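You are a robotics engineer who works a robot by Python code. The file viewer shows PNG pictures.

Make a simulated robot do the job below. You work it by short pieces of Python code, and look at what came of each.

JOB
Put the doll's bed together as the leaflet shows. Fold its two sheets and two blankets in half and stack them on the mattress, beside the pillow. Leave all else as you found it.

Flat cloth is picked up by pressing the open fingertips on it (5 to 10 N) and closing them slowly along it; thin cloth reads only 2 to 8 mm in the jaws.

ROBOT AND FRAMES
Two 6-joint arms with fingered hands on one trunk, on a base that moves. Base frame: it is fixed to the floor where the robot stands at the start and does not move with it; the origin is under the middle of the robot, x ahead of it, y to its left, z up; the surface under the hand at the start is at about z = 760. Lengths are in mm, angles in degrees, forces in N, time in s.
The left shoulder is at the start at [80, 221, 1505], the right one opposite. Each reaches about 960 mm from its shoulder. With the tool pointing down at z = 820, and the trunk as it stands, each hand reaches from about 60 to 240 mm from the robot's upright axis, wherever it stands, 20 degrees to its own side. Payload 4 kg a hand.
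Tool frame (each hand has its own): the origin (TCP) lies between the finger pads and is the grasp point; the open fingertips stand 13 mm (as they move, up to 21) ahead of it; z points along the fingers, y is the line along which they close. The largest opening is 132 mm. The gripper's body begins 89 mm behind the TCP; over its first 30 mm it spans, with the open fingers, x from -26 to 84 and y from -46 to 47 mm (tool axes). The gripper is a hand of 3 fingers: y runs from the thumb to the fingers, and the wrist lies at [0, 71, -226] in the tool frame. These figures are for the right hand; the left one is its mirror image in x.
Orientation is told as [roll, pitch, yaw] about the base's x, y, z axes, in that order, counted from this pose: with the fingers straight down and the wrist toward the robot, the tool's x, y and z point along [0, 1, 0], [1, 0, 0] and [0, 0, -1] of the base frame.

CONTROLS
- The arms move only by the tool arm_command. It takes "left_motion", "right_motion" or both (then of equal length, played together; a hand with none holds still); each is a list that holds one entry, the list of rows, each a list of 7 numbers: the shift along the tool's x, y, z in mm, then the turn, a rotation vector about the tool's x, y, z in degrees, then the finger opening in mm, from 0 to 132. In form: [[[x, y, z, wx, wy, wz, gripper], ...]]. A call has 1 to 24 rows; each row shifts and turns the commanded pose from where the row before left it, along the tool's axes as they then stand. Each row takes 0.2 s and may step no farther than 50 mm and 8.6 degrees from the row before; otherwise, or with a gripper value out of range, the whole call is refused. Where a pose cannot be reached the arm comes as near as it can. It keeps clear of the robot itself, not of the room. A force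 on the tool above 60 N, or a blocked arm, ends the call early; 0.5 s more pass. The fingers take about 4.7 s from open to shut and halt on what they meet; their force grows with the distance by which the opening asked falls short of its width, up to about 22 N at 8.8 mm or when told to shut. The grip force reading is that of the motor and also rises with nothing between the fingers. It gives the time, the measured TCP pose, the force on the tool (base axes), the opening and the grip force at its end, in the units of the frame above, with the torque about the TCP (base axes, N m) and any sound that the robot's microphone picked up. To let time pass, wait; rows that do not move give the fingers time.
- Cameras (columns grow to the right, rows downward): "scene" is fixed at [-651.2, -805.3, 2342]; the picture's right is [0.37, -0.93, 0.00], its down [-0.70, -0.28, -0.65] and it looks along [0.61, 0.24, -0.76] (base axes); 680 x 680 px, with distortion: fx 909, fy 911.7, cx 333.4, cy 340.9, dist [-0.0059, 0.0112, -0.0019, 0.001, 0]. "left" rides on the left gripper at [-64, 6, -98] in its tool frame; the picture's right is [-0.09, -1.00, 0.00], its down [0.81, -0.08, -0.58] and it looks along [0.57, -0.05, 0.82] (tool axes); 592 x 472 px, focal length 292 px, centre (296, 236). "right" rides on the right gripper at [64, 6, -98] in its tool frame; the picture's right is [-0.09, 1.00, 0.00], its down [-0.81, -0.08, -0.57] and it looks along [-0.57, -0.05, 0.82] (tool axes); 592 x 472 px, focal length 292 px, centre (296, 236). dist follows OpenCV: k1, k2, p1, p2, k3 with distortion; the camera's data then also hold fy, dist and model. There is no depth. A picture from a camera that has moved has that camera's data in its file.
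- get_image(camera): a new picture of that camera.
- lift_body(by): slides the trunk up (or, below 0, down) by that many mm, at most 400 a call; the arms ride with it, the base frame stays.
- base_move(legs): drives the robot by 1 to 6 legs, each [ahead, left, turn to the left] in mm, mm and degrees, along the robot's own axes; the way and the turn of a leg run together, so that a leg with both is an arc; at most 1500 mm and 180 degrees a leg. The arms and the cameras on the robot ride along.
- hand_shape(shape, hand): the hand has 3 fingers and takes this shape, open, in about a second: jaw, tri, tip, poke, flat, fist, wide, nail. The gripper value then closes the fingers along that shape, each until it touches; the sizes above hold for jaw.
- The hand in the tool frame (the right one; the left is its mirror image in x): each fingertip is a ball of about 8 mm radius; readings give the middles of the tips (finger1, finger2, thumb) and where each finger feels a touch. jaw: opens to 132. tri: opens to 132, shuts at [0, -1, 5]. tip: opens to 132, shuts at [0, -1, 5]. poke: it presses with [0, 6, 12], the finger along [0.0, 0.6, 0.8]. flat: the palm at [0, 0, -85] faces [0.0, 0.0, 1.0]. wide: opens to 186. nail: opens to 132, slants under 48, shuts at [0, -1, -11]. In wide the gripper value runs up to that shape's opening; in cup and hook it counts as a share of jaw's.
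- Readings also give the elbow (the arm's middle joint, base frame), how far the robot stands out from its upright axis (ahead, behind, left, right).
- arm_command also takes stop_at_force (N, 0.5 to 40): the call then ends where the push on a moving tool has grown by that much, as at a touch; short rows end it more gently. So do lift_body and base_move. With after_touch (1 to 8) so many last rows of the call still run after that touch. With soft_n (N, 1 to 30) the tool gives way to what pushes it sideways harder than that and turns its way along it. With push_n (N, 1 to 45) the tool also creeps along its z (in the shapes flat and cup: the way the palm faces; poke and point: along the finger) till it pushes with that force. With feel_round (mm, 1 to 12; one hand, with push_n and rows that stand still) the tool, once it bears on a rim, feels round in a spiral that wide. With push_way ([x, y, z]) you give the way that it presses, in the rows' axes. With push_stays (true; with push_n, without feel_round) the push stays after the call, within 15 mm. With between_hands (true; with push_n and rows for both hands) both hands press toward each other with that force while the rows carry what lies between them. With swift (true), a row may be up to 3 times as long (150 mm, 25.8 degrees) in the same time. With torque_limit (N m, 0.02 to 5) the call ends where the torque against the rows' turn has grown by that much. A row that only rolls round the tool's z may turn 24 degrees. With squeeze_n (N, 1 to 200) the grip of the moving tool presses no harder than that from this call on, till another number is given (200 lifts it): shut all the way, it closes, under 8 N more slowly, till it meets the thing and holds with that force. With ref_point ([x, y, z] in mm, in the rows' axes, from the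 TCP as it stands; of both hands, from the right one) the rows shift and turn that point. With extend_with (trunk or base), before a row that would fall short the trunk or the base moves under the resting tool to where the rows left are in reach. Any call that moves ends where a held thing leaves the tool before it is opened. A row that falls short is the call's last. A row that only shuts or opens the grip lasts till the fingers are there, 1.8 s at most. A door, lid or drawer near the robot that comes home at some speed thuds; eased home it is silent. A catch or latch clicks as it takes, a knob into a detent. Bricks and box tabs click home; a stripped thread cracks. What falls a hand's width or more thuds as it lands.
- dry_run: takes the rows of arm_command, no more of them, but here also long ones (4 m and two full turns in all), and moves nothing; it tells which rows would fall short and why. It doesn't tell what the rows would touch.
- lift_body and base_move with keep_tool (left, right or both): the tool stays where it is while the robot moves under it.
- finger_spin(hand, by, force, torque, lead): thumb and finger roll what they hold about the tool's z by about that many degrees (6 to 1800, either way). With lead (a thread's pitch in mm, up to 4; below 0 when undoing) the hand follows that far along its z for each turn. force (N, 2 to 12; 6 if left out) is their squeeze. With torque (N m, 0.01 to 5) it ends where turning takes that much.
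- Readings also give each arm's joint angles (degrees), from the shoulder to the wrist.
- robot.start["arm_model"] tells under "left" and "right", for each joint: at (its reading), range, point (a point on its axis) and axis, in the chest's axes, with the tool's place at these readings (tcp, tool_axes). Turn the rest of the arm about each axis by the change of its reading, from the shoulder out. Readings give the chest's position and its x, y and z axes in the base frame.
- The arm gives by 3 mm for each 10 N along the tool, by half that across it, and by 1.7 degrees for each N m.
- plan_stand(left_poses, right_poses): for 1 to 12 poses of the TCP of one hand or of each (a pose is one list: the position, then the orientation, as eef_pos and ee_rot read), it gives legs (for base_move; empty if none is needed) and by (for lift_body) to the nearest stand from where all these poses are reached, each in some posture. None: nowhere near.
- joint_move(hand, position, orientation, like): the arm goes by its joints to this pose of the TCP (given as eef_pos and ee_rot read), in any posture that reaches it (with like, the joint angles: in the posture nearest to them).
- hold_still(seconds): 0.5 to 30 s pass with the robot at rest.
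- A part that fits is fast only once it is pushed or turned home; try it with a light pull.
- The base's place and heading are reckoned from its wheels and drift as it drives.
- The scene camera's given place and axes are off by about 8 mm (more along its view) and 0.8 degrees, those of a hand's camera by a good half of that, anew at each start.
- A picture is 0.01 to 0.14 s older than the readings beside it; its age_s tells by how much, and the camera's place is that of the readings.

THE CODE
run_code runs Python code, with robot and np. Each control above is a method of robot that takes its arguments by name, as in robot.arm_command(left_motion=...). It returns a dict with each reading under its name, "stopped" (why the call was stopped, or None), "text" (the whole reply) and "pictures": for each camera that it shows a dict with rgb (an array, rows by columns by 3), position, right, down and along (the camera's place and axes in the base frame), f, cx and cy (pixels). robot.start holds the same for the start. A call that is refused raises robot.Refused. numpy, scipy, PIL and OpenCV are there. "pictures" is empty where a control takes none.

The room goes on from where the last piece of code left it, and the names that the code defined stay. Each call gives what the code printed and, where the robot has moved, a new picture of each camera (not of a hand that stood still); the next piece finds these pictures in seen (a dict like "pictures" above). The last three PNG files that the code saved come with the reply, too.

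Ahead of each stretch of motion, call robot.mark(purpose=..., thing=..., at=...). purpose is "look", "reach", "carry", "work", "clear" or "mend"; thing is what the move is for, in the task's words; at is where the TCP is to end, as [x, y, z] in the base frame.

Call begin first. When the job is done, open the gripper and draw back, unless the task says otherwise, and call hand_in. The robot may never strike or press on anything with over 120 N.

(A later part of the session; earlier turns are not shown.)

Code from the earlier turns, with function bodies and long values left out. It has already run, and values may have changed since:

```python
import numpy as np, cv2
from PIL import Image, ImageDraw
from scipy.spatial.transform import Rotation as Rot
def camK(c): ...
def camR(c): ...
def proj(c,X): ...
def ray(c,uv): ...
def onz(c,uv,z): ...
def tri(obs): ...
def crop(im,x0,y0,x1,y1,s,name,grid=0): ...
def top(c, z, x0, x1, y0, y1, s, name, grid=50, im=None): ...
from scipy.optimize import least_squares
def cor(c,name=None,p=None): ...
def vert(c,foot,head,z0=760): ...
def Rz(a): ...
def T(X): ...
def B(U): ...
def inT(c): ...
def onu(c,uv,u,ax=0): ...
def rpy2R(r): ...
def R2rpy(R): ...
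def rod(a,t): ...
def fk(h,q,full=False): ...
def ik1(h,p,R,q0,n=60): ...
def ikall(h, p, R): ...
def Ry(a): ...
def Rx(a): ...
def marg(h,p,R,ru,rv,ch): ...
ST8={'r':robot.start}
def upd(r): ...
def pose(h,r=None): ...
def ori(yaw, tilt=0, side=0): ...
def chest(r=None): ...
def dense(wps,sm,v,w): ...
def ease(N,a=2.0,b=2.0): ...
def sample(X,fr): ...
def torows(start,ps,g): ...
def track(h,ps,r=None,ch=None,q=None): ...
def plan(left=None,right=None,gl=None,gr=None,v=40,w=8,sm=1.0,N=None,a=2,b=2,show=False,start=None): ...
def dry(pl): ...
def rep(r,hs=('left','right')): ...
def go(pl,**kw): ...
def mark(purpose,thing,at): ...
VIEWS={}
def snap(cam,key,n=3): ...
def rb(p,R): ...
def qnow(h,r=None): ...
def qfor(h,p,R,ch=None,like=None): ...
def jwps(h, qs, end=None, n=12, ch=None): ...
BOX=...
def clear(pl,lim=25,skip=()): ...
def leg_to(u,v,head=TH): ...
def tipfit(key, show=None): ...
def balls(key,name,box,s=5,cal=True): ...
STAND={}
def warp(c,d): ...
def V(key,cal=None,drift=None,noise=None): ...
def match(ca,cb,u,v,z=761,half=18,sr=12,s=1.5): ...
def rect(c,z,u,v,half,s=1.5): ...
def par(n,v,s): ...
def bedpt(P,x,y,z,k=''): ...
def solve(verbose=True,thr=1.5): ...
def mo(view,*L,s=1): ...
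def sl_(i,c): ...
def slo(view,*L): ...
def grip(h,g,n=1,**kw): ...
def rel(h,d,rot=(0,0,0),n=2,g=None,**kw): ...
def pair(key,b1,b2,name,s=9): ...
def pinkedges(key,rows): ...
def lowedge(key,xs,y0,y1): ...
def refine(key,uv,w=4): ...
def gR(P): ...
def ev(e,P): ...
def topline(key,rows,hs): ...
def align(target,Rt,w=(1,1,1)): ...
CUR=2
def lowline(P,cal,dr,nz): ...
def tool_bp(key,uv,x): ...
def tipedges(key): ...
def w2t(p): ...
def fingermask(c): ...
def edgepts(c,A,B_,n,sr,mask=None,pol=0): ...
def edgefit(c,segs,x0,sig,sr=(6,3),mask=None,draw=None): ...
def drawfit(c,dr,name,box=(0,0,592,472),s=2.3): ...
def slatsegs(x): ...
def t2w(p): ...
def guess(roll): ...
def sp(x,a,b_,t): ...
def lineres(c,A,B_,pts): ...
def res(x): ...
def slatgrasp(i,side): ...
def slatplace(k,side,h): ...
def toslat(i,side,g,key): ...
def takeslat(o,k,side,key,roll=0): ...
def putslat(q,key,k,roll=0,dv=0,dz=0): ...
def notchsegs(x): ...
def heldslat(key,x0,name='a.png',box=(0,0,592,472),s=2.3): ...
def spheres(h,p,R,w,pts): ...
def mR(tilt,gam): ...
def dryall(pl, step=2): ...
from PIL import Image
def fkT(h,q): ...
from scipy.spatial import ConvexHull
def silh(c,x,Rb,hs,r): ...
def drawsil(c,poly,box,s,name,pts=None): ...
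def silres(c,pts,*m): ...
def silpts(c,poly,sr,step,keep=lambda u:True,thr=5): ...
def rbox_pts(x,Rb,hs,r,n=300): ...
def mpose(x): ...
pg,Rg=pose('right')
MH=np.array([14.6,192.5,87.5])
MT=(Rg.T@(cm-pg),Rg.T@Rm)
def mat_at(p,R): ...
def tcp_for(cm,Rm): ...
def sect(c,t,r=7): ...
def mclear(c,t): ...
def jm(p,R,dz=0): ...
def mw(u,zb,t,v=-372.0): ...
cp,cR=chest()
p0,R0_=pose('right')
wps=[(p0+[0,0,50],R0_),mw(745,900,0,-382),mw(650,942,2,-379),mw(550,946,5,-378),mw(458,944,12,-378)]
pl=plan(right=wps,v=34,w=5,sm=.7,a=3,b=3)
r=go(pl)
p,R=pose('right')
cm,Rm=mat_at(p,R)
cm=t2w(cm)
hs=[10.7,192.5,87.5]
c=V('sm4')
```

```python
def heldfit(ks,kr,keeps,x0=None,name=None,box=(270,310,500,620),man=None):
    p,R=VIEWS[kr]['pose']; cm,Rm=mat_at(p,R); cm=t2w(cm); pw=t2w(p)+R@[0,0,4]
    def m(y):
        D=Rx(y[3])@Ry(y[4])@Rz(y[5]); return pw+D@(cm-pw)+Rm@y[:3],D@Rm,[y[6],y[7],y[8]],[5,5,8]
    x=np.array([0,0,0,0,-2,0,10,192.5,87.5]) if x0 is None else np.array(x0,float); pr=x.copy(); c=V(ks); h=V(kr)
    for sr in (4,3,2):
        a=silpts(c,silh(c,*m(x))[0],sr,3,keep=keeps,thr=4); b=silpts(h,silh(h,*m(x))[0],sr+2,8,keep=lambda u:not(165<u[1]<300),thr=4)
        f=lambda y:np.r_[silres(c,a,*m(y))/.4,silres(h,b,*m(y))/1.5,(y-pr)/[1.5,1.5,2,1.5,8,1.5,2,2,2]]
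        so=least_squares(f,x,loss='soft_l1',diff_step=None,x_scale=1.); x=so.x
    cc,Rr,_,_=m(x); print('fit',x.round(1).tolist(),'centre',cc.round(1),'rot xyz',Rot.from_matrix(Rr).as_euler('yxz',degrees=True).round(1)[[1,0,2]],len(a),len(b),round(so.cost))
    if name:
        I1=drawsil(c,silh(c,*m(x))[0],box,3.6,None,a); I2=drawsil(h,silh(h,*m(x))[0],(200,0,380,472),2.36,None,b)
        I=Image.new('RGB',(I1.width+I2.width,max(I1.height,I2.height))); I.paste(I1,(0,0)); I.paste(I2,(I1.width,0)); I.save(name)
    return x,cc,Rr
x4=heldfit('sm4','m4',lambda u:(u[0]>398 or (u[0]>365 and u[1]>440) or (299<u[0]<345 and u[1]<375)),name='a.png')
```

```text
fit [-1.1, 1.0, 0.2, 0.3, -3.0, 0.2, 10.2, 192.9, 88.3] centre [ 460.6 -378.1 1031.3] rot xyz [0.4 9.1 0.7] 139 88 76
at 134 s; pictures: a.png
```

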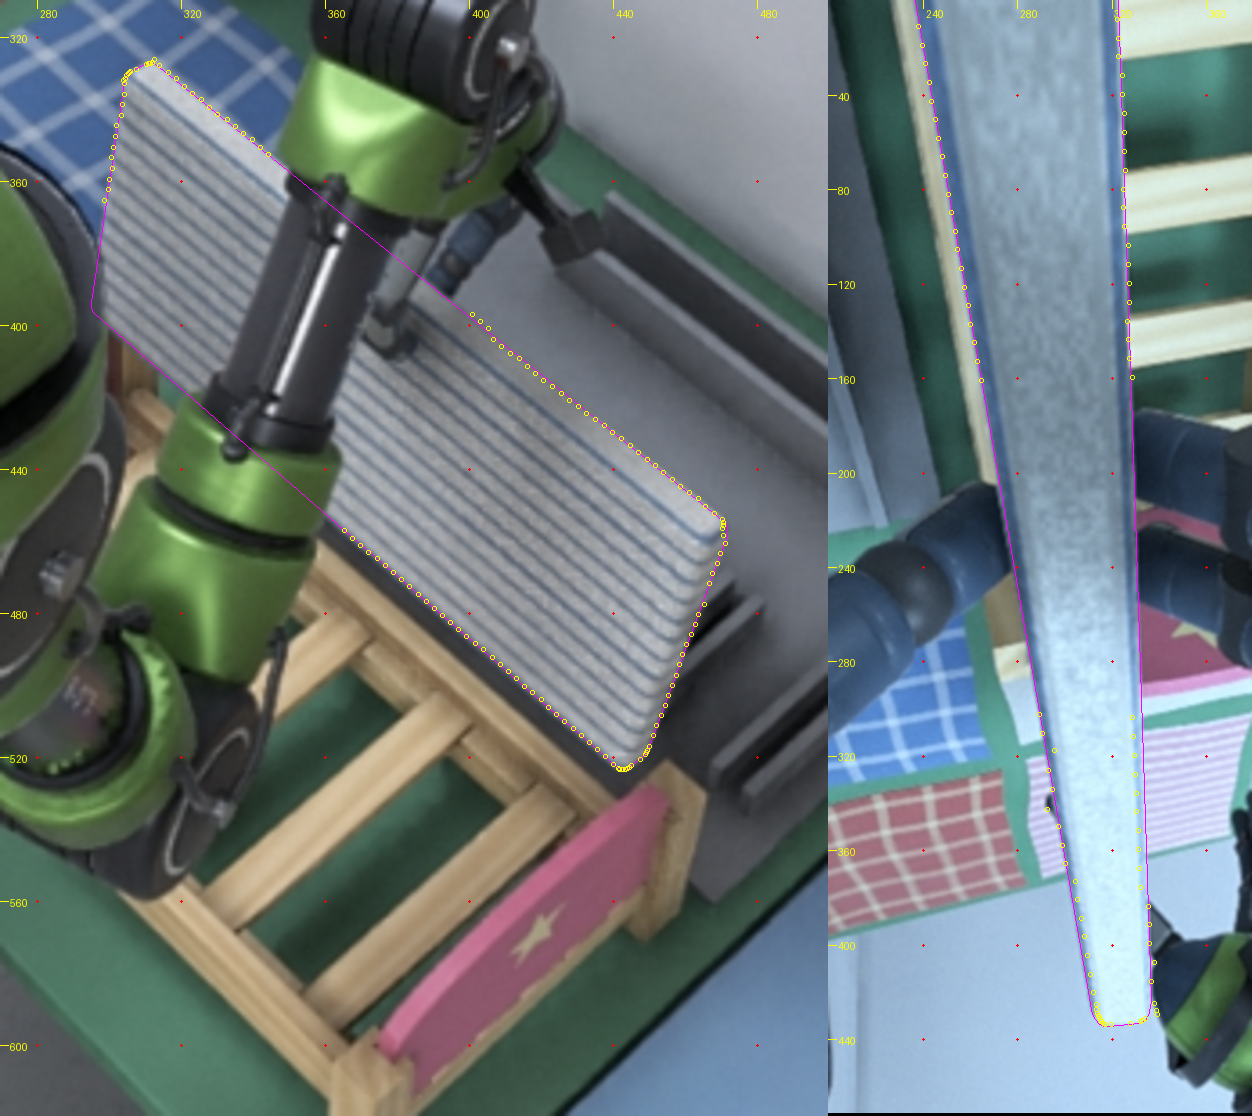

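```python
def showpath(pl,dr=.25):
    for p,R in pl['right']['ps']:
        c,Rm=mat_at(p,R); t=np.degrees(np.arctan2(Rm[0,2],Rm[2,2])); pw=p+R@[0,0,4]; c2_=pw+Ry(-dr*t)@(c-pw)
        print(p.round(),round(t),'zb %.0f/%.0f'%(sect(c,t)[:,2].min(),sect(c2_,t*(1-dr))[:,2].min()),{k:round(v) for k,v in mclear(c,t).items()},{k:round(v) for k,v in mclear(c2_,t*(1-dr)).items()})
def mw(u,zb,t,v=-373.3):
    c=np.array([u,v,0.]); c[2]=zb-sect(c,t)[:,2].min(); return tcp_for(w2t(c),Rx(-.2)@Rz(-.1)@Ry(t))
wps=[mw(446,930,16),mw(420,885,27),mw(392,856,42)]
pl=plan(right=wps,v=16,w=3.5,sm=.7,a=1,b=1); clear(pl,30,skip=('mattress',)); showpath(pl); ok=dryall(pl)
if ok:
    r=go(pl,stop_at_force=4); print(r.get('right_touch'))
    c=snap('right','m5'); STAND['m5']=CUR; snap('scene','sm5')
    p,R=pose('right'); cm,Rm=mat_at(p,R); cm=t2w(cm); print(cm)
    c=V('sm5'); drawsil(c,silh(c,cm,Rm,[10.2,192.9,88],[5,5,8])[0],(270,370,500,650),4.2,'b.png')
```

```text
right N 10 step 15.9 3.5 ikerr 0.1 margins [ 90.  79.  23. 159.   2.   6.] dq 4.0 qend [ -14.   15.   96.    3. -113. -163.]
right clearance {}
arm to arm (295, 'forearm', 'forearm', 1)
[ 470. -376. 1096.] 14 zb 938/937 {'N': 139, 'F': 21, 'S': 111} {'N': 148, 'F': 13, 'S': 110}
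[ 465. -373. 1081.] 17 zb 926/923 {'N': 125, 'F': 29, 'S': 99} {'N': 135, 'F': 18, 'S': 97}
[ 460. -372. 1066.] 20 zb 913/909 {'N': 113, 'F': 36, 'S': 86} {'N': 125, 'F': 25, 'S': 83}
[ 457. -372. 1051.] 23 zb 900/895 {'N': 101, 'F': 40, 'S': 73} {'N': 115, 'F': 29, 'S': 69}
[ 453. -372. 1036.] 26 zb 888/882 {'N': 90, 'F': 42, 'S': 62} {'N': 106, 'F': 32, 'S': 56}
[ 450. -372. 1023.] 30 zb 879/871 {'N': 79, 'F': 44, 'S': 52} {'N': 96, 'F': 34, 'S': 45}
[ 447. -372. 1011.] 33 zb 872/862 {'N': 69, 'F': 44, 'S': 45} {'N': 87, 'F': 36, 'S': 36}
[ 444. -372.  999.] 37 zb 865/853 {'N': 59, 'F': 43, 'S': 39} {'N': 78, 'F': 36, 'S': 27}
[ 441. -372.  988.] 40 zb 859/845 {'N': 49, 'F': 40, 'S': 32} {'N': 69, 'F': 35, 'S': 18}
[ 440. -372.  982.] 42 zb 856/841 {'N': 44, 'F': 39, 'S': 29} {'N': 65, 'F': 34, 'S': 14}
['every row is in reach']
right T [ 439.8 -371.5  982.3] rpy [ -2.7 -41.5 179.9] F [-0.5 -3.7 -0.7] M [ 563. -152. -310.] w 20.8 gf 21.8 q [-14.3, 14.8, 0.0, 97.2, 2.6, -112.9, -162.9]
t 139.3 stopped: None chest z 1458.3 {'right_touch': [[12.5, 9.7, 4.4], [-11.8, 10.2, 3.8], [-0.8, -10.4, 3.0]], "right joints allow a turn about the tool's z of": [10.0, -10.0]}
[[12.5, 9.7, 4.4], [-11.8, 10.2, 3.8], [-0.8, -10.4, 3.0]]
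[ 392.3 -372.6  927.9]
at 139 s; pictures: scene, right, b.png
```

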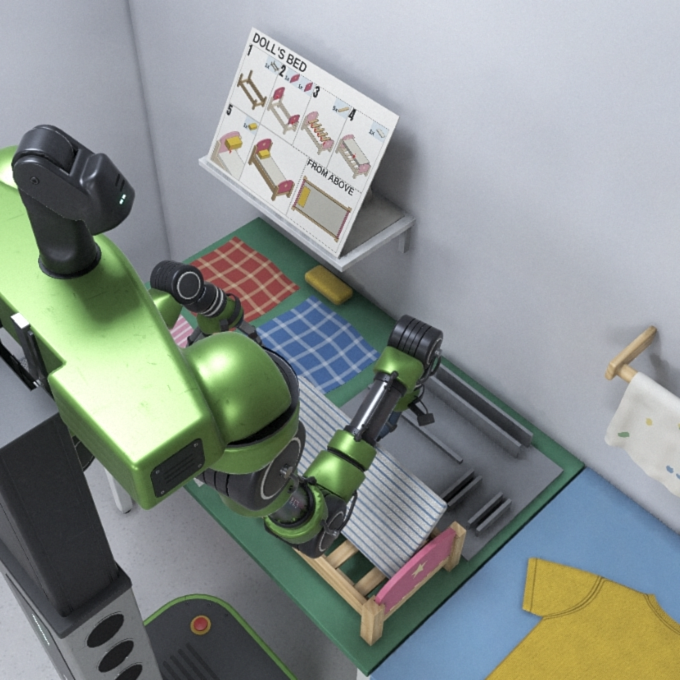

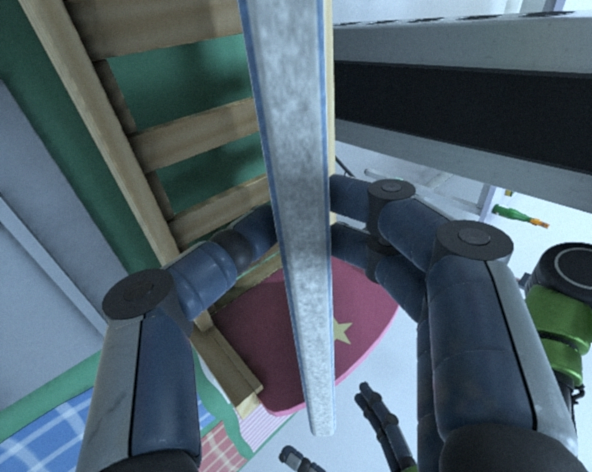

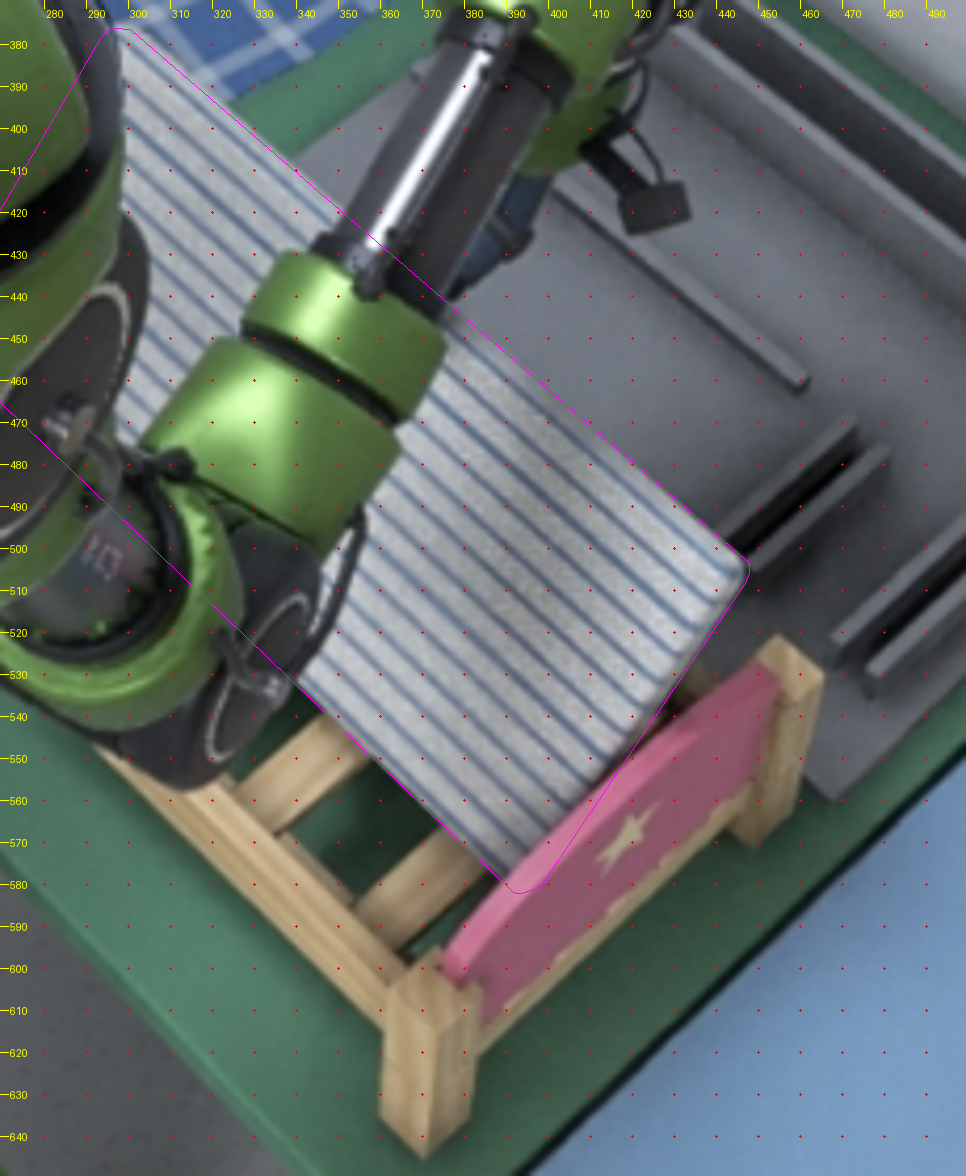

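```python
x5=heldfit('sm5','m5',lambda u:((u[0]>380 and u[1]<535) or (345<u[0]<385 and u[1]>530) or (302<u[0]<345 and u[1]<420)),x0=[-1,1,0.2,0.3,0,0.2,10.2,192.9,88.3],name='a.png',box=(270,350,500,650))
print(ST8['r']['text'])
```

```text
fit [-1.0, -0.5, -0.1, 0.5, -2.8, -0.5, 10.1, 191.6, 89.1] centre [ 394.  -372.3  926.3] rot xyz [ 0.4 38.8 -0.5] 83 90 24
time_s: 139.3
left_eef_pos: [356.6, -179.3, 953.1]
left_ee_rot: [0.2, -0.1, 130.4]
left_wrist_force: [0.0, -1.1, -0.3]
left_ft_torque: [0.16, 0.01, -0.01]
left_width: 131.8
left_grip_force: 0.1
left_shape: jaw
left_fingertips: [[-11.2, 73.4, 5.1], [12.0, 74.3, 4.7], [-0.3, -74.1, 4.5]]
left_joint angles: [15.6, -17.0, 0.0, 128.7, 25.3, -80.4, 142.0]
left_elbow: [-18.0, -74.0, 1089.0]
right_eef_pos: [247.5, -519.8, 982.3]
right_ee_rot: [-2.7, -41.5, 155.5]
right_wrist_force: [-2.0, -3.2, -0.7]
right_ft_torque: [0.45, -0.37, -0.31]
right_width: 20.8
right_grip_force: 21.8
right_shape: jaw
right_fingertips: [[12.0, 15.3, 3.8], [-11.8, 15.6, 4.2], [0.1, -16.2, 2.8]]
right_touch: [[12.5, 9.7, 4.4], [-11.8, 10.2, 3.8], [-0.8, -10.4, 3.0]]
right_joint angles: [-14.3, 14.8, 0.0, 97.2, 2.6, -112.9, -162.9]
right_elbow: [3.0, -511.0, 1106.0]
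right joints allow a turn about the tool's z of: [10.0, -10.0]
trunk travel left (down, up): [-711.0, 129.0]
robot x, y, heading: [-111.7, -248.2, -24.7]
stands out: [580.0, 290.0, 350.0, 310.0]
chest position: [-107.2, -254.0, 1458.3]
chest axes: [[0.9108, -0.4129, -0.0019], [0.4129, 0.9108, -0.0003], [0.0018, -0.0005, 1.0]]
at 139 s; pictures: a.png
```

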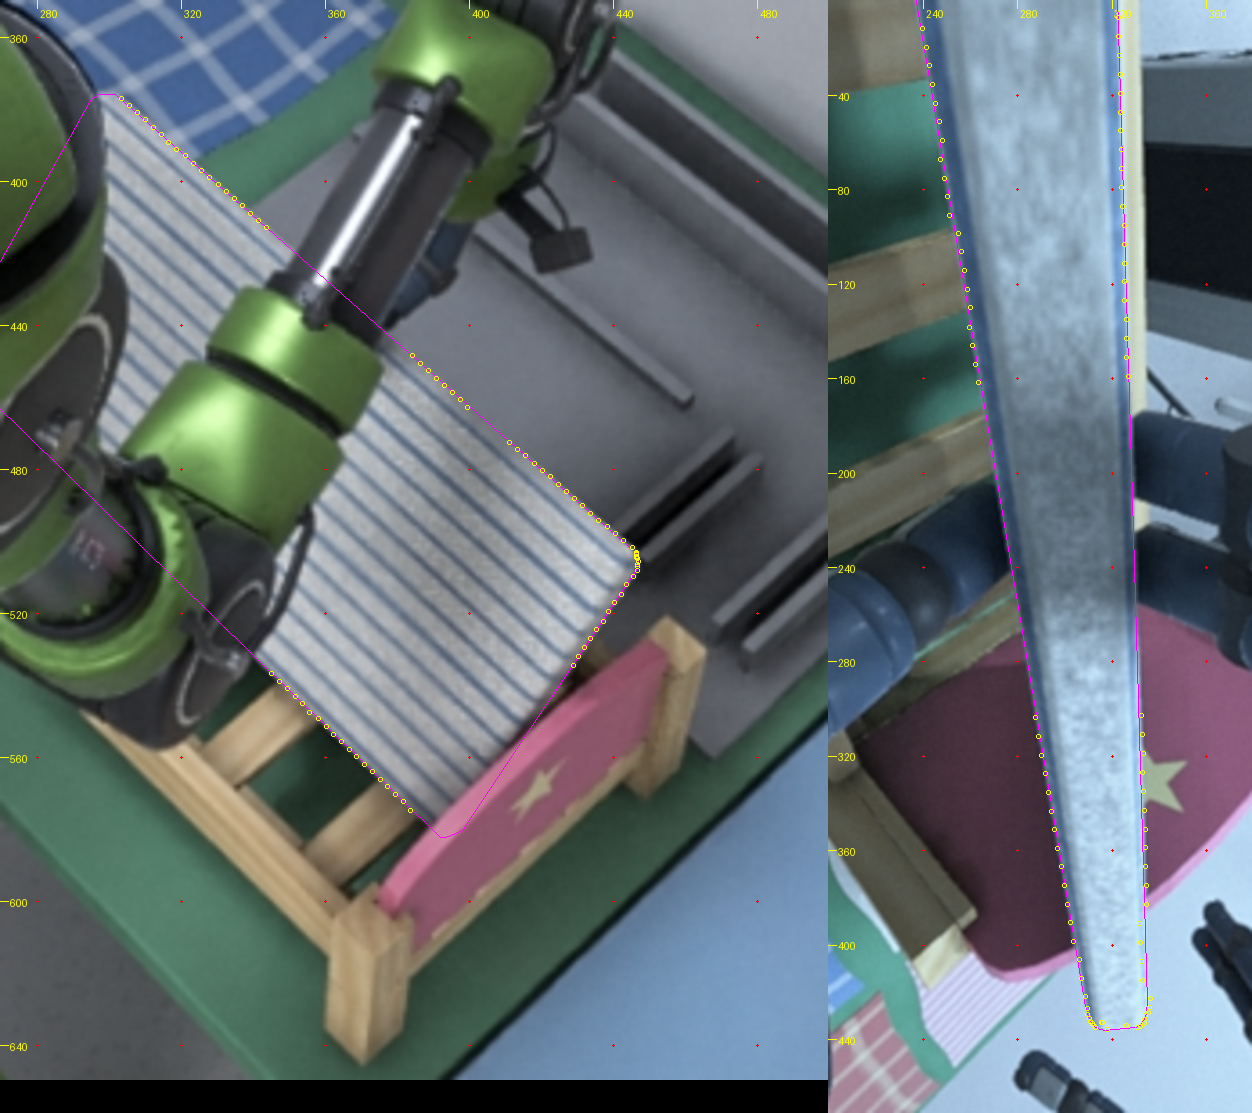

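```python
p,R=pose('right'); cm,Rm=mat_at(p,R); pw=p+R@[0,0,4]; D=Rx(.2)@Ry(-2.8)
cm=pw+D@(cm-pw)+Rm@[-1,0,0]; Rm=D@Rm; MT=(R.T@(cm-p),R.T@Rm); print(t2w(cm),Rot.from_matrix(Rm).as_euler('yxz',degrees=True))
def mw(u,zb,t,v=-372.2):
    c=np.array([u,v,0.]); c[2]=zb-sect(c,t)[:,2].min(); return tcp_for(w2t(c),Rz(.35)@Ry(t))
cp,cR=chest()
wps=[mw(381,840,49),mw(373.5,833,60),mw(370.5,829,70)]
pl=plan(right=wps,v=14,w=3.5,sm=.7,a=1,b=1); clear(pl,30,skip=('mattress',)); showpath(pl,0.03); ok=dryall(pl)
if ok:
    r=go(pl,stop_at_force=5); print(r.get('right_touch'))
    c=snap('right','m6'); STAND['m6']=CUR; snap('scene','sm6')
    p,R=pose('right'); cm,Rm=mat_at(p,R); cm=t2w(cm); print(cm)
    c=V('sm6'); drawsil(c,silh(c,cm,Rm,[10.2,192.5,88],[5,5,8])[0],(270,390,500,650),4.2,'b.png')
```

```text
[ 394.1 -372.4  926.4] [38.8  0.1  0. ]
right N 10 step 10.3 3.5 ikerr 0.2 margins [ 93.  82.  33. 156.   2.   6.] dq 11.0 qend [ -12.   36.   35.    8. -102. -166.]
right clearance {'railF': (24, 'finger', 9)}
arm to arm (289, 'finger', 'flange', 5)
[ 439. -371.  977.] 41 zb 850/848 {'N': 45, 'F': 37, 'S': 23} {'N': 47, 'F': 36, 'S': 21}
[ 438. -371.  967.] 44 zb 845/843 {'N': 37, 'F': 32, 'S': 19} {'N': 40, 'F': 31, 'S': 17}
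[ 437. -371.  957.] 47 zb 842/839 {'N': 30, 'F': 25, 'S': 15} {'N': 32, 'F': 26, 'S': 12}
[ 436. -371.  947.] 51 zb 839/836 {'N': 24, 'F': 18, 'S': 12} {'N': 26, 'F': 18, 'S': 9}
[ 436. -371.  938.] 54 zb 836/833 {'N': 19, 'F': 12, 'S': 10} {'N': 21, 'F': 12, 'S': 6}
[ 436. -371.  928.] 58 zb 834/830 {'N': 14, 'F': 10, 'S': 7} {'N': 16, 'F': 10, 'S': 4}
[ 437. -371.  919.] 61 zb 832/828 {'N': 10, 'F': 10, 'S': 6} {'N': 12, 'F': 10, 'S': 2}
[ 437. -371.  909.] 65 zb 831/826 {'N': 7, 'F': 10, 'S': 4} {'N': 9, 'F': 10, 'S': 0}
[ 438. -371.  899.] 68 zb 830/825 {'N': 5, 'F': 9, 'S': 3} {'N': 6, 'F': 9, 'S': -2}
[ 438. -371.  895.] 70 zb 829/824 {'N': 4, 'F': 9, 'S': 2} {'N': 5, 'F': 9, 'S': -3}
['every row is in reach']
right T [ 437.4 -371.   893.6] rpy [ -2.1 -73.1 179.5] F [-1.4 -6.1 -1.6] M [ 530.  -79. -840.] w 20.8 gf 22.1 q [-12.0, 34.9, 0.0, 36.6, 8.6, -103.4, -166.1]
t 143.4 stopped: None chest z 1458.3 {'right_touch': [[11.9, 10.1, 3.9], [-12.5, 10.2, 2.7], [-0.3, -10.5, 3.6]], "right joints allow a turn about the tool's z of": [30.0, 0.0]}
[[11.9, 10.1, 3.9], [-12.5, 10.2, 2.7], [-0.3, -10.5, 3.6]]
[ 369.2 -372.2  870.2]
at 143 s; pictures: scene, right, b.png
```

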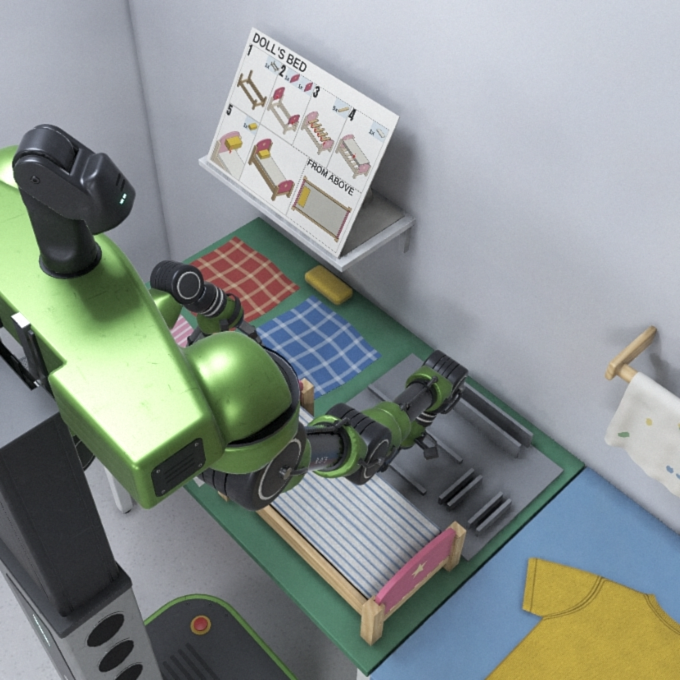

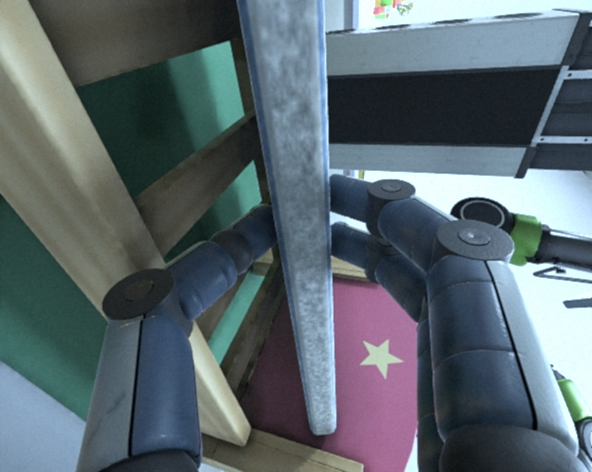

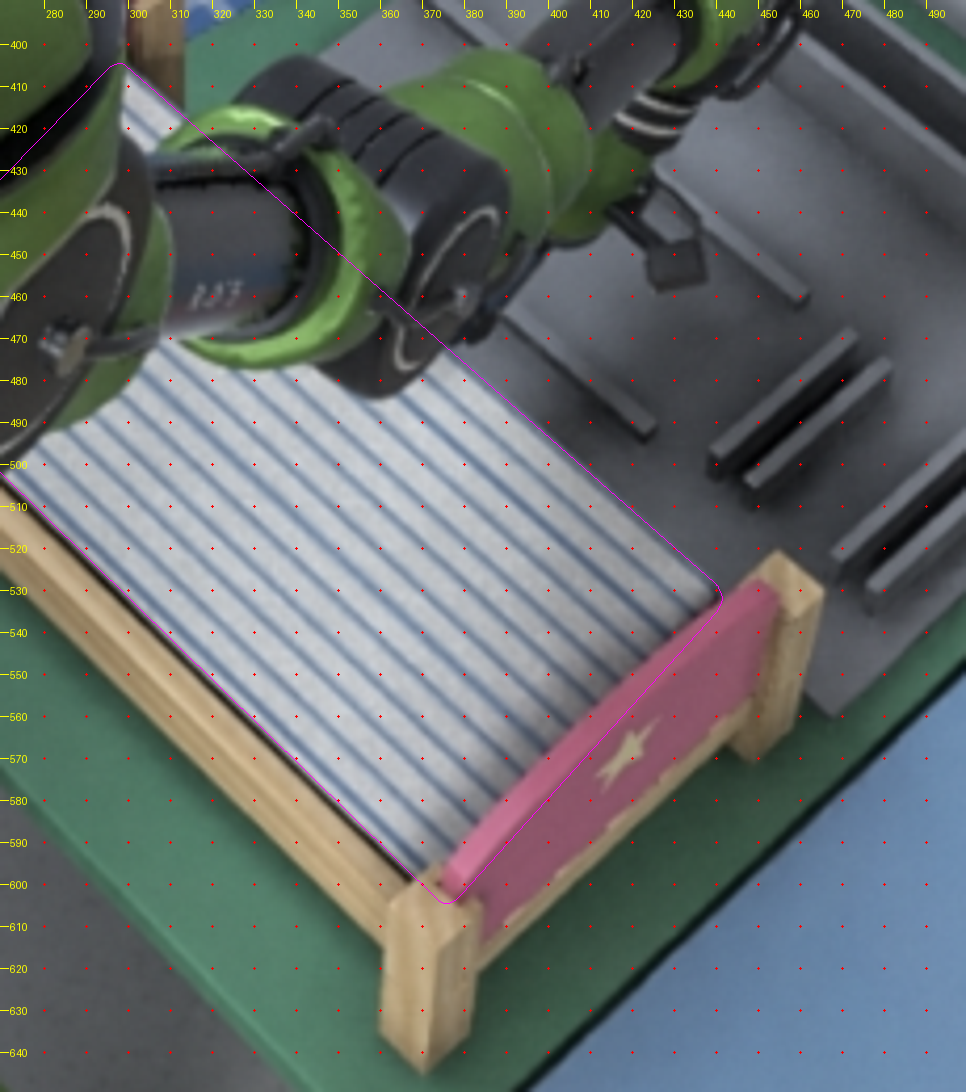

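```python
mark('clear','mattress',[500,-371,950])
r=grip('right',37,1)
c=snap('right','m7'); STAND['m7']=CUR; snap('scene','sm7')
p,R=pose('right')
def back(dt): return Ry(-dt)@R
wps=[(p+[10,0,-6],back(7)),(p+[22,0,-8],back(14)),(p+[36,0,-5],back(20))]
pl=plan(right=wps,v=9,w=5,sm=.5,a=1,b=1,show=True); clear(pl,30,skip=('mattress',)); ok=dryall(pl)
crop(VIEWS['m7']['rgb'],0,0,592,472,2,'a.png',40)
```

```text
right T [ 437.8 -370.9  893.9] rpy [ -2.1 -73.1 179.5] F [-0.5 -6.2 -0.8] M [ 522.  -38. -860.] w 40.0 gf 0.0 q [-12.0, 35.0, 0.0, 36.5, 8.6, -103.4, -166.1]
t 144.7 stopped: None chest z 1458.3 {'left_mean force': [0.2, -1.2, -0.65], 'right_mean force': [-3.42, -5.13, -1.04], 'right_touch': [None, None, [-0.1, -23.3, 3.1]], "right joints allow a turn about the tool's z of": [30.0, 0.0]}
[[[12.2, 26.2, 5.1], [-12.5, 25.5, 4.9], [0.1, -31.0, 4.1]]]
right N 6 step 7.8 4.4 ikerr 0.1 margins [ 95.  89.  36. 156.  13.   6.] dq 7.0 qend [ -12.   27.   60.    5.  -99. -165.]
   [ 441. -371.  892.] [ -12.   35.   38.    8. -102. -166.] 0 elbow [ 323. -446. 1172.] wrist [ 631. -381. 1033.]
   [ 447. -371.  889.] [ -12.   32.   44.    7. -102. -166.] 0 elbow [ 310. -448. 1161.] wrist [ 626. -381. 1043.]
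   [ 455. -371.  887.] [ -12.   30.   50.    7. -101. -166.] 0 elbow [ 298. -450. 1152.] wrist [ 621. -381. 1055.]
   [ 462. -371.  887.] [ -12.   28.   55.    6. -100. -166.] 0 elbow [ 290. -452. 1146.] wrist [ 617. -381. 1066.]
   [ 470. -371.  888.] [ -12.   27.   58.    5.  -99. -166.] 0 elbow [ 283. -453. 1142.] wrist [ 613. -381. 1076.]
   [ 474. -371.  889.] [ -12.   27.   60.    5.  -99. -165.] 0 elbow [ 281. -453. 1140.] wrist [ 612. -381. 1081.]
right clearance {'railF': (11, 'finger', 1), 'slats': (24, 'finger', 0)}
arm to arm (293, 'finger', 'finger', 5)
['every row is in reach']
at 145 s; pictures: scene, right, a.png
```

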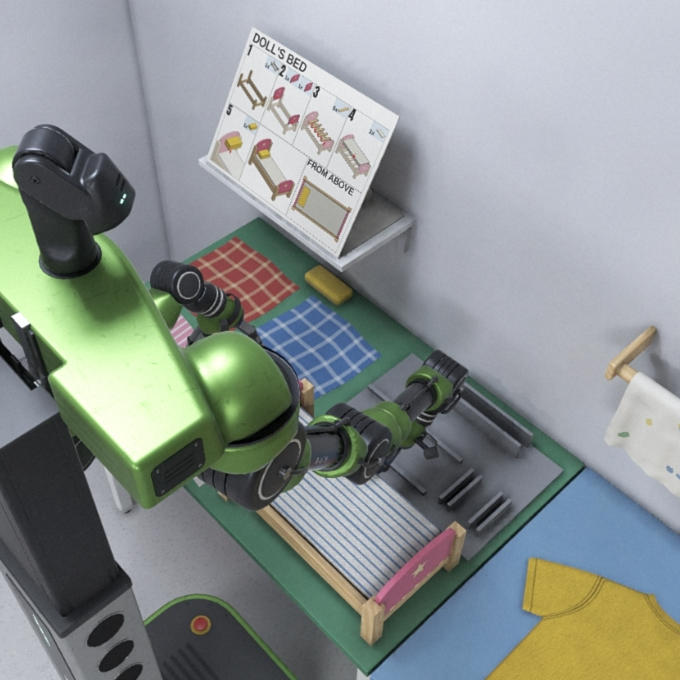

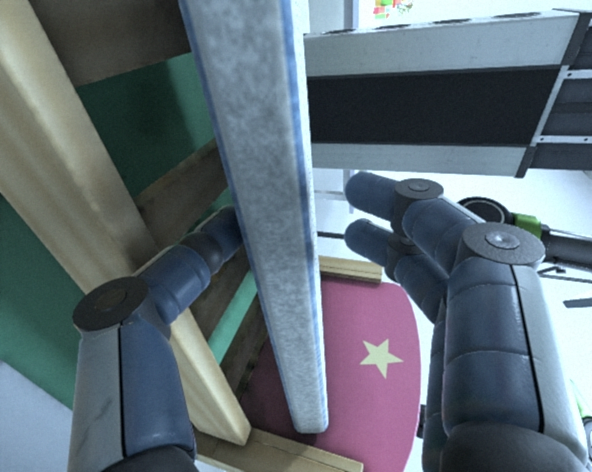

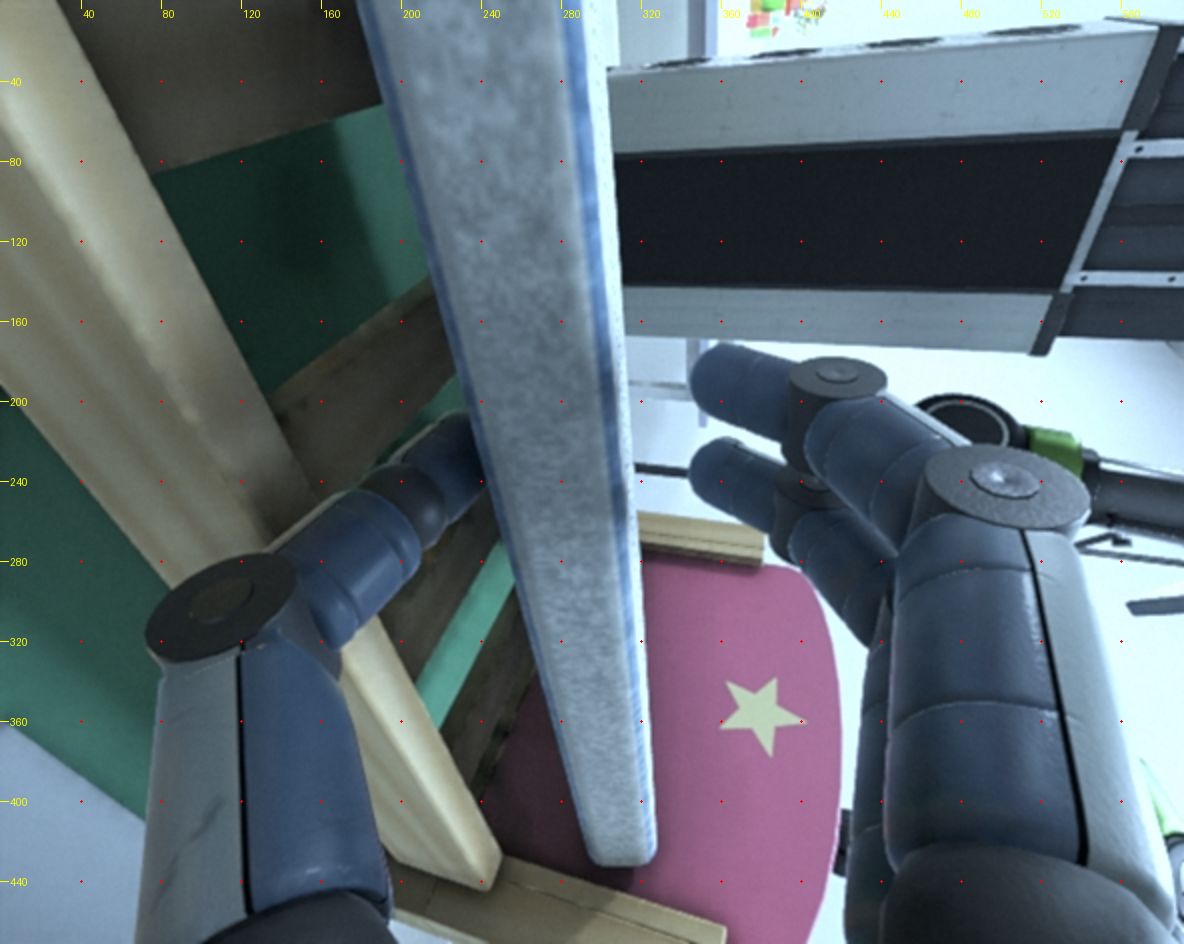

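```python
wps=[(p+[10,0,-4],back(7)),(p+[22,0,-7],back(14)),(p+[38,0,-5],back(21))]
pl=plan(right=wps,v=9,w=5,sm=.5,a=1,b=1)
r=go(pl); print(r.get('right_touch'), [l for l in r['text'].split('\n') if 'sound' in l])
c=snap('right','m8'); STAND['m8']=CUR; snap('scene','sm8')
crop(VIEWS['m8']['rgb'],0,0,592,472,2,'a.png',40)
c=V('sm8'); drawsil(c,silh(c,np.array([372.5,-372.2,826.6+14.6]),Rz(.2)@Ry(90),MH,[5,5,8])[0],(250,390,500,650),4.2,'b.png')
```

```text
right N 6 step 8.2 4.6 ikerr 0.1 margins [ 95.  89.  36. 156.  12.   6.] dq 7.0 qend [ -12.   26.   61.    4.  -98. -165.]
right T [ 475.5 -370.6  888.7] rpy [ -2.5 -52.3 179.8] F [-1.3 -4.6 -0.2] M [ 590. -139. -510.] w 35.9 gf 0.0 q [-12.5, 25.7, 0.0, 61.8, 4.6, -98.9, -165.3]
t 146.4 stopped: None chest z 1458.3 {"right joints allow a turn about the tool's z of": [70.0, 0.0]}
None []
at 146 s; pictures: scene, right, a.png, b.png
```

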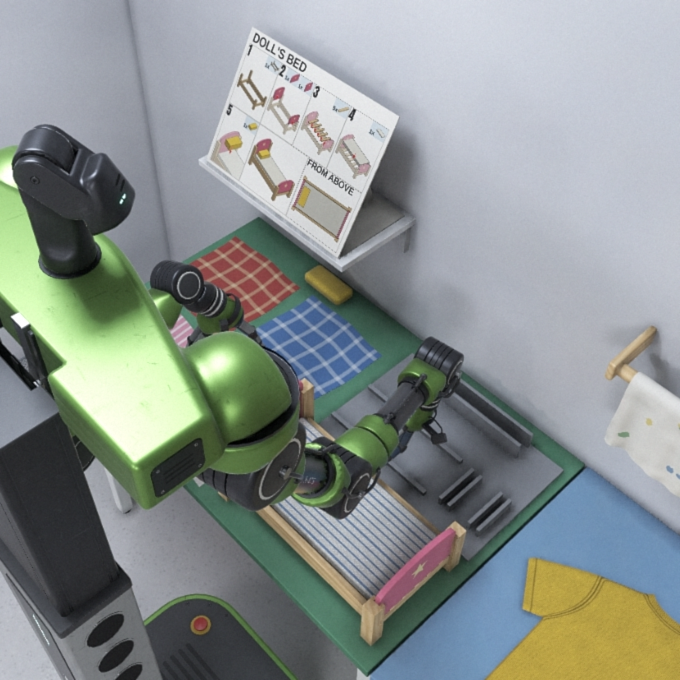

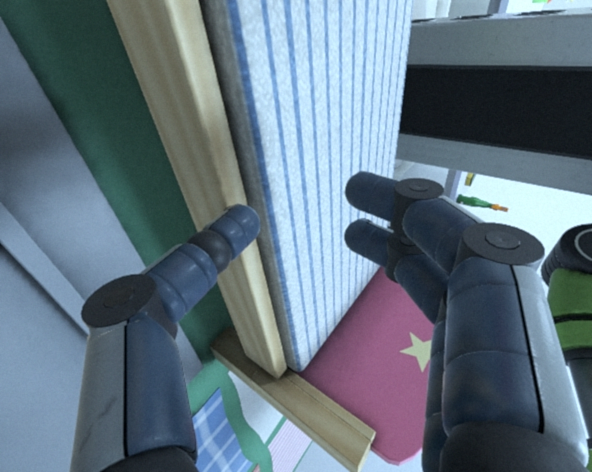

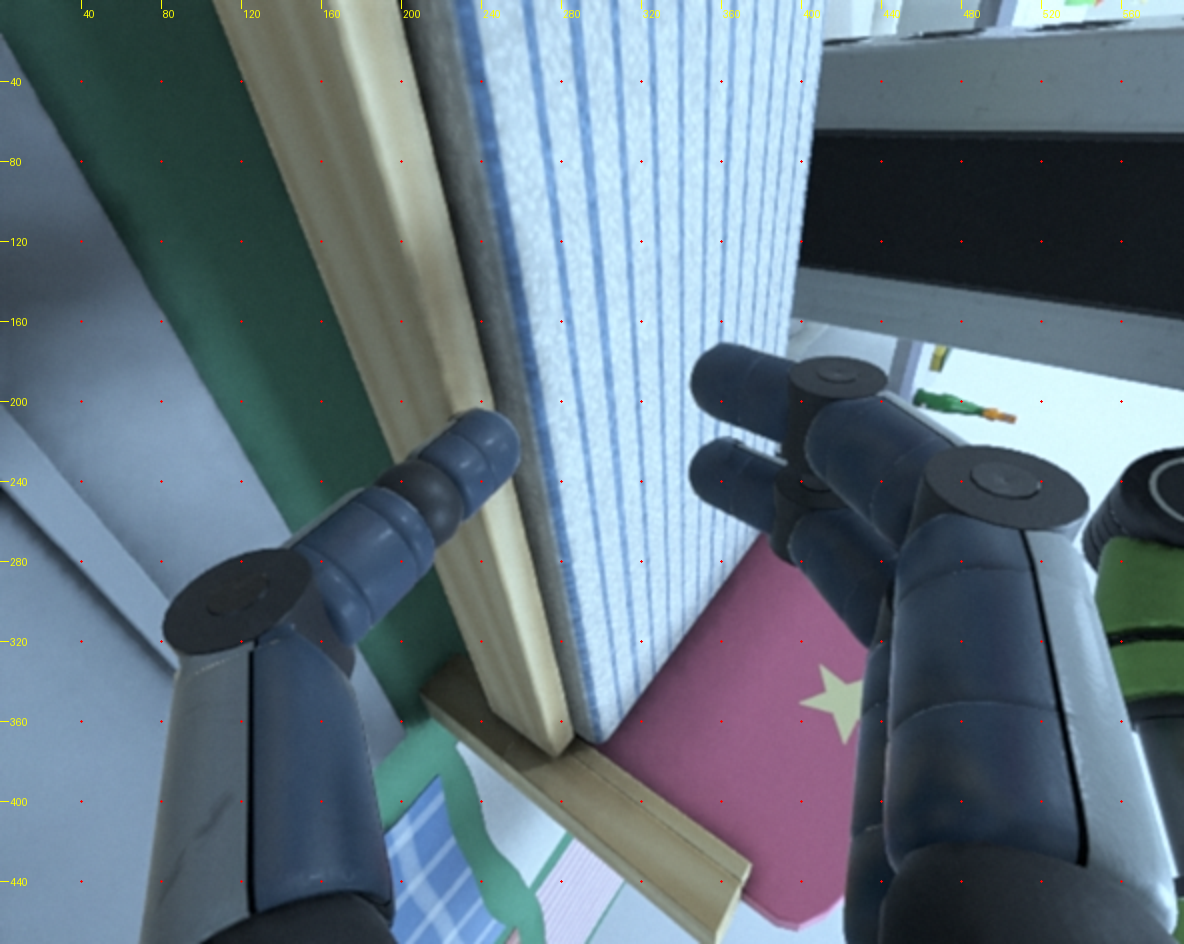

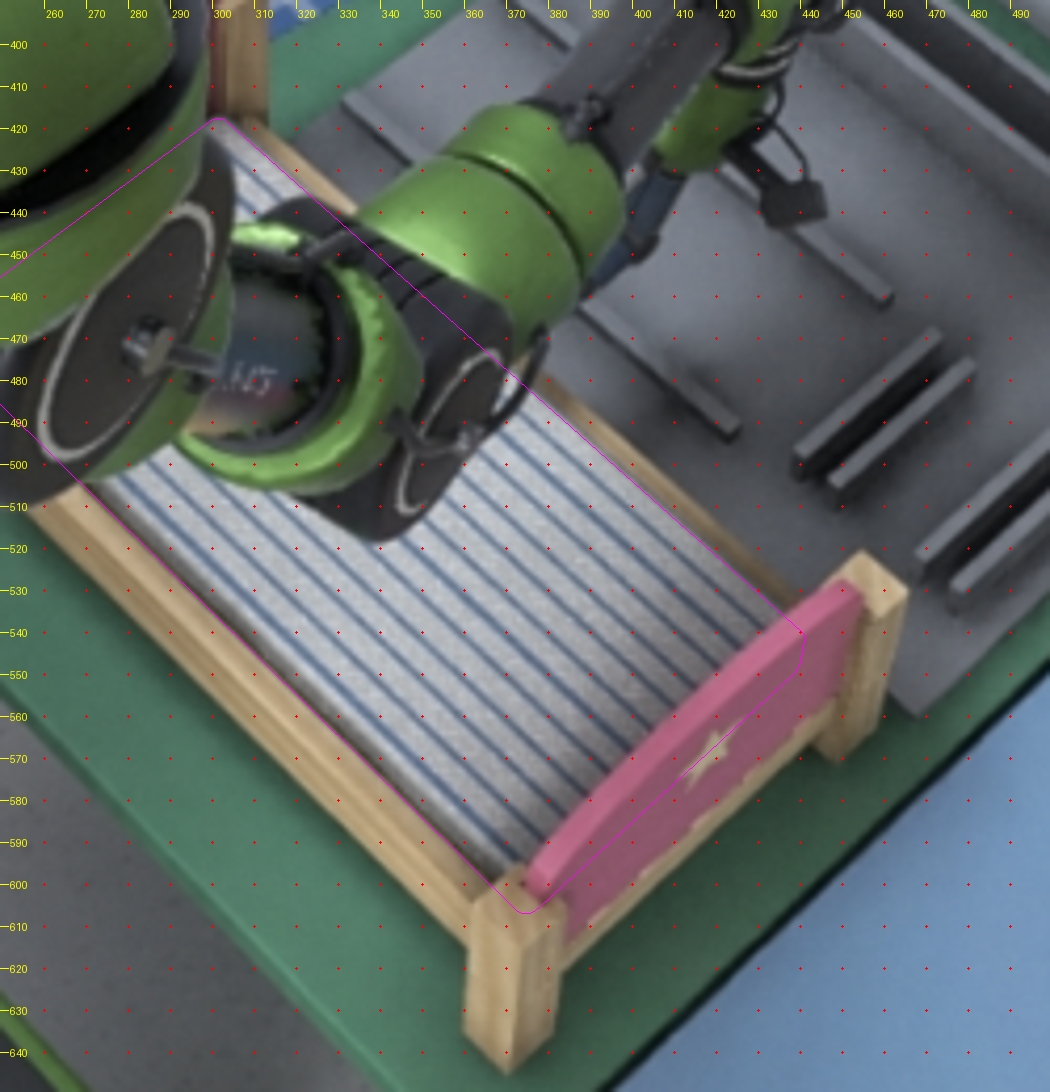

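```python
c=V('m8'); I=crop(c['rgb'],100,0,450,472,2.4,None,40); D=ImageDraw.Draw(I)
def line(D,c,A,B_,box,s,col=(255,0,255)):
    uv=proj(c,np.array(A,float)+np.outer(np.linspace(0,1,30),np.array(B_,float)-A)); uv=uv[uv[:,0]>-5e3]
    if len(uv)>1: D.line([tuple(q) for q in (uv-box[:2]+.5)*s],fill=col)
zt=826.6+29.2
for A,B_ in [((458.5,-560,zt-1.5),(457.5,-180,zt-1.5)),((286.5,-560,zt-1.5),(285.5,-180,zt-1.5)),((286,-181,zt-1.5),(458,-181,zt-1.5))]: line(D,c,A,B_,np.array([100,0]),2.4)
for A,B_ in [((465.2,-560,838.7),(464,-183,838.7)),((477.6,-560,838.7),(476.4,-183,838.7))]: line(D,c,A,B_,np.array([100,0]),2.4,(255,255,0))
I.save('a.png')
BOX['mattress']=([285,-565,826],[460,-180,856]); BOX.pop('slats',None)
a=crop(V('sm8')['rgb'],290,250,370,320,9,None,10); b=crop(V('m1')['rgb'],270,320,350,390,9,None,10)
I=Image.new('RGB',(a.width*2,a.height)); I.paste(a,(0,0)); I.paste(b,(a.width,0)); I.save('b.png')
print([ (k,VIEWS[k]['name'],VIEWS[k]['pose'][0].round().tolist()) for k in VIEWS if VIEWS[k]['name']!='scene' and (np.abs(proj(V(k),[811,117,775])[0]-[296,236])<[290,230]).all()])
```

```text
[('m1', 'right', [777.0, -381.0, 992.0]), ('m2', 'right', [776.0, -383.0, 931.0]), ('m3', 'right', [776.0, -383.0, 930.0]), ('m4', 'right', [473.0, -379.0, 1103.0])]
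at 146 s; pictures: a.png, b.png
```

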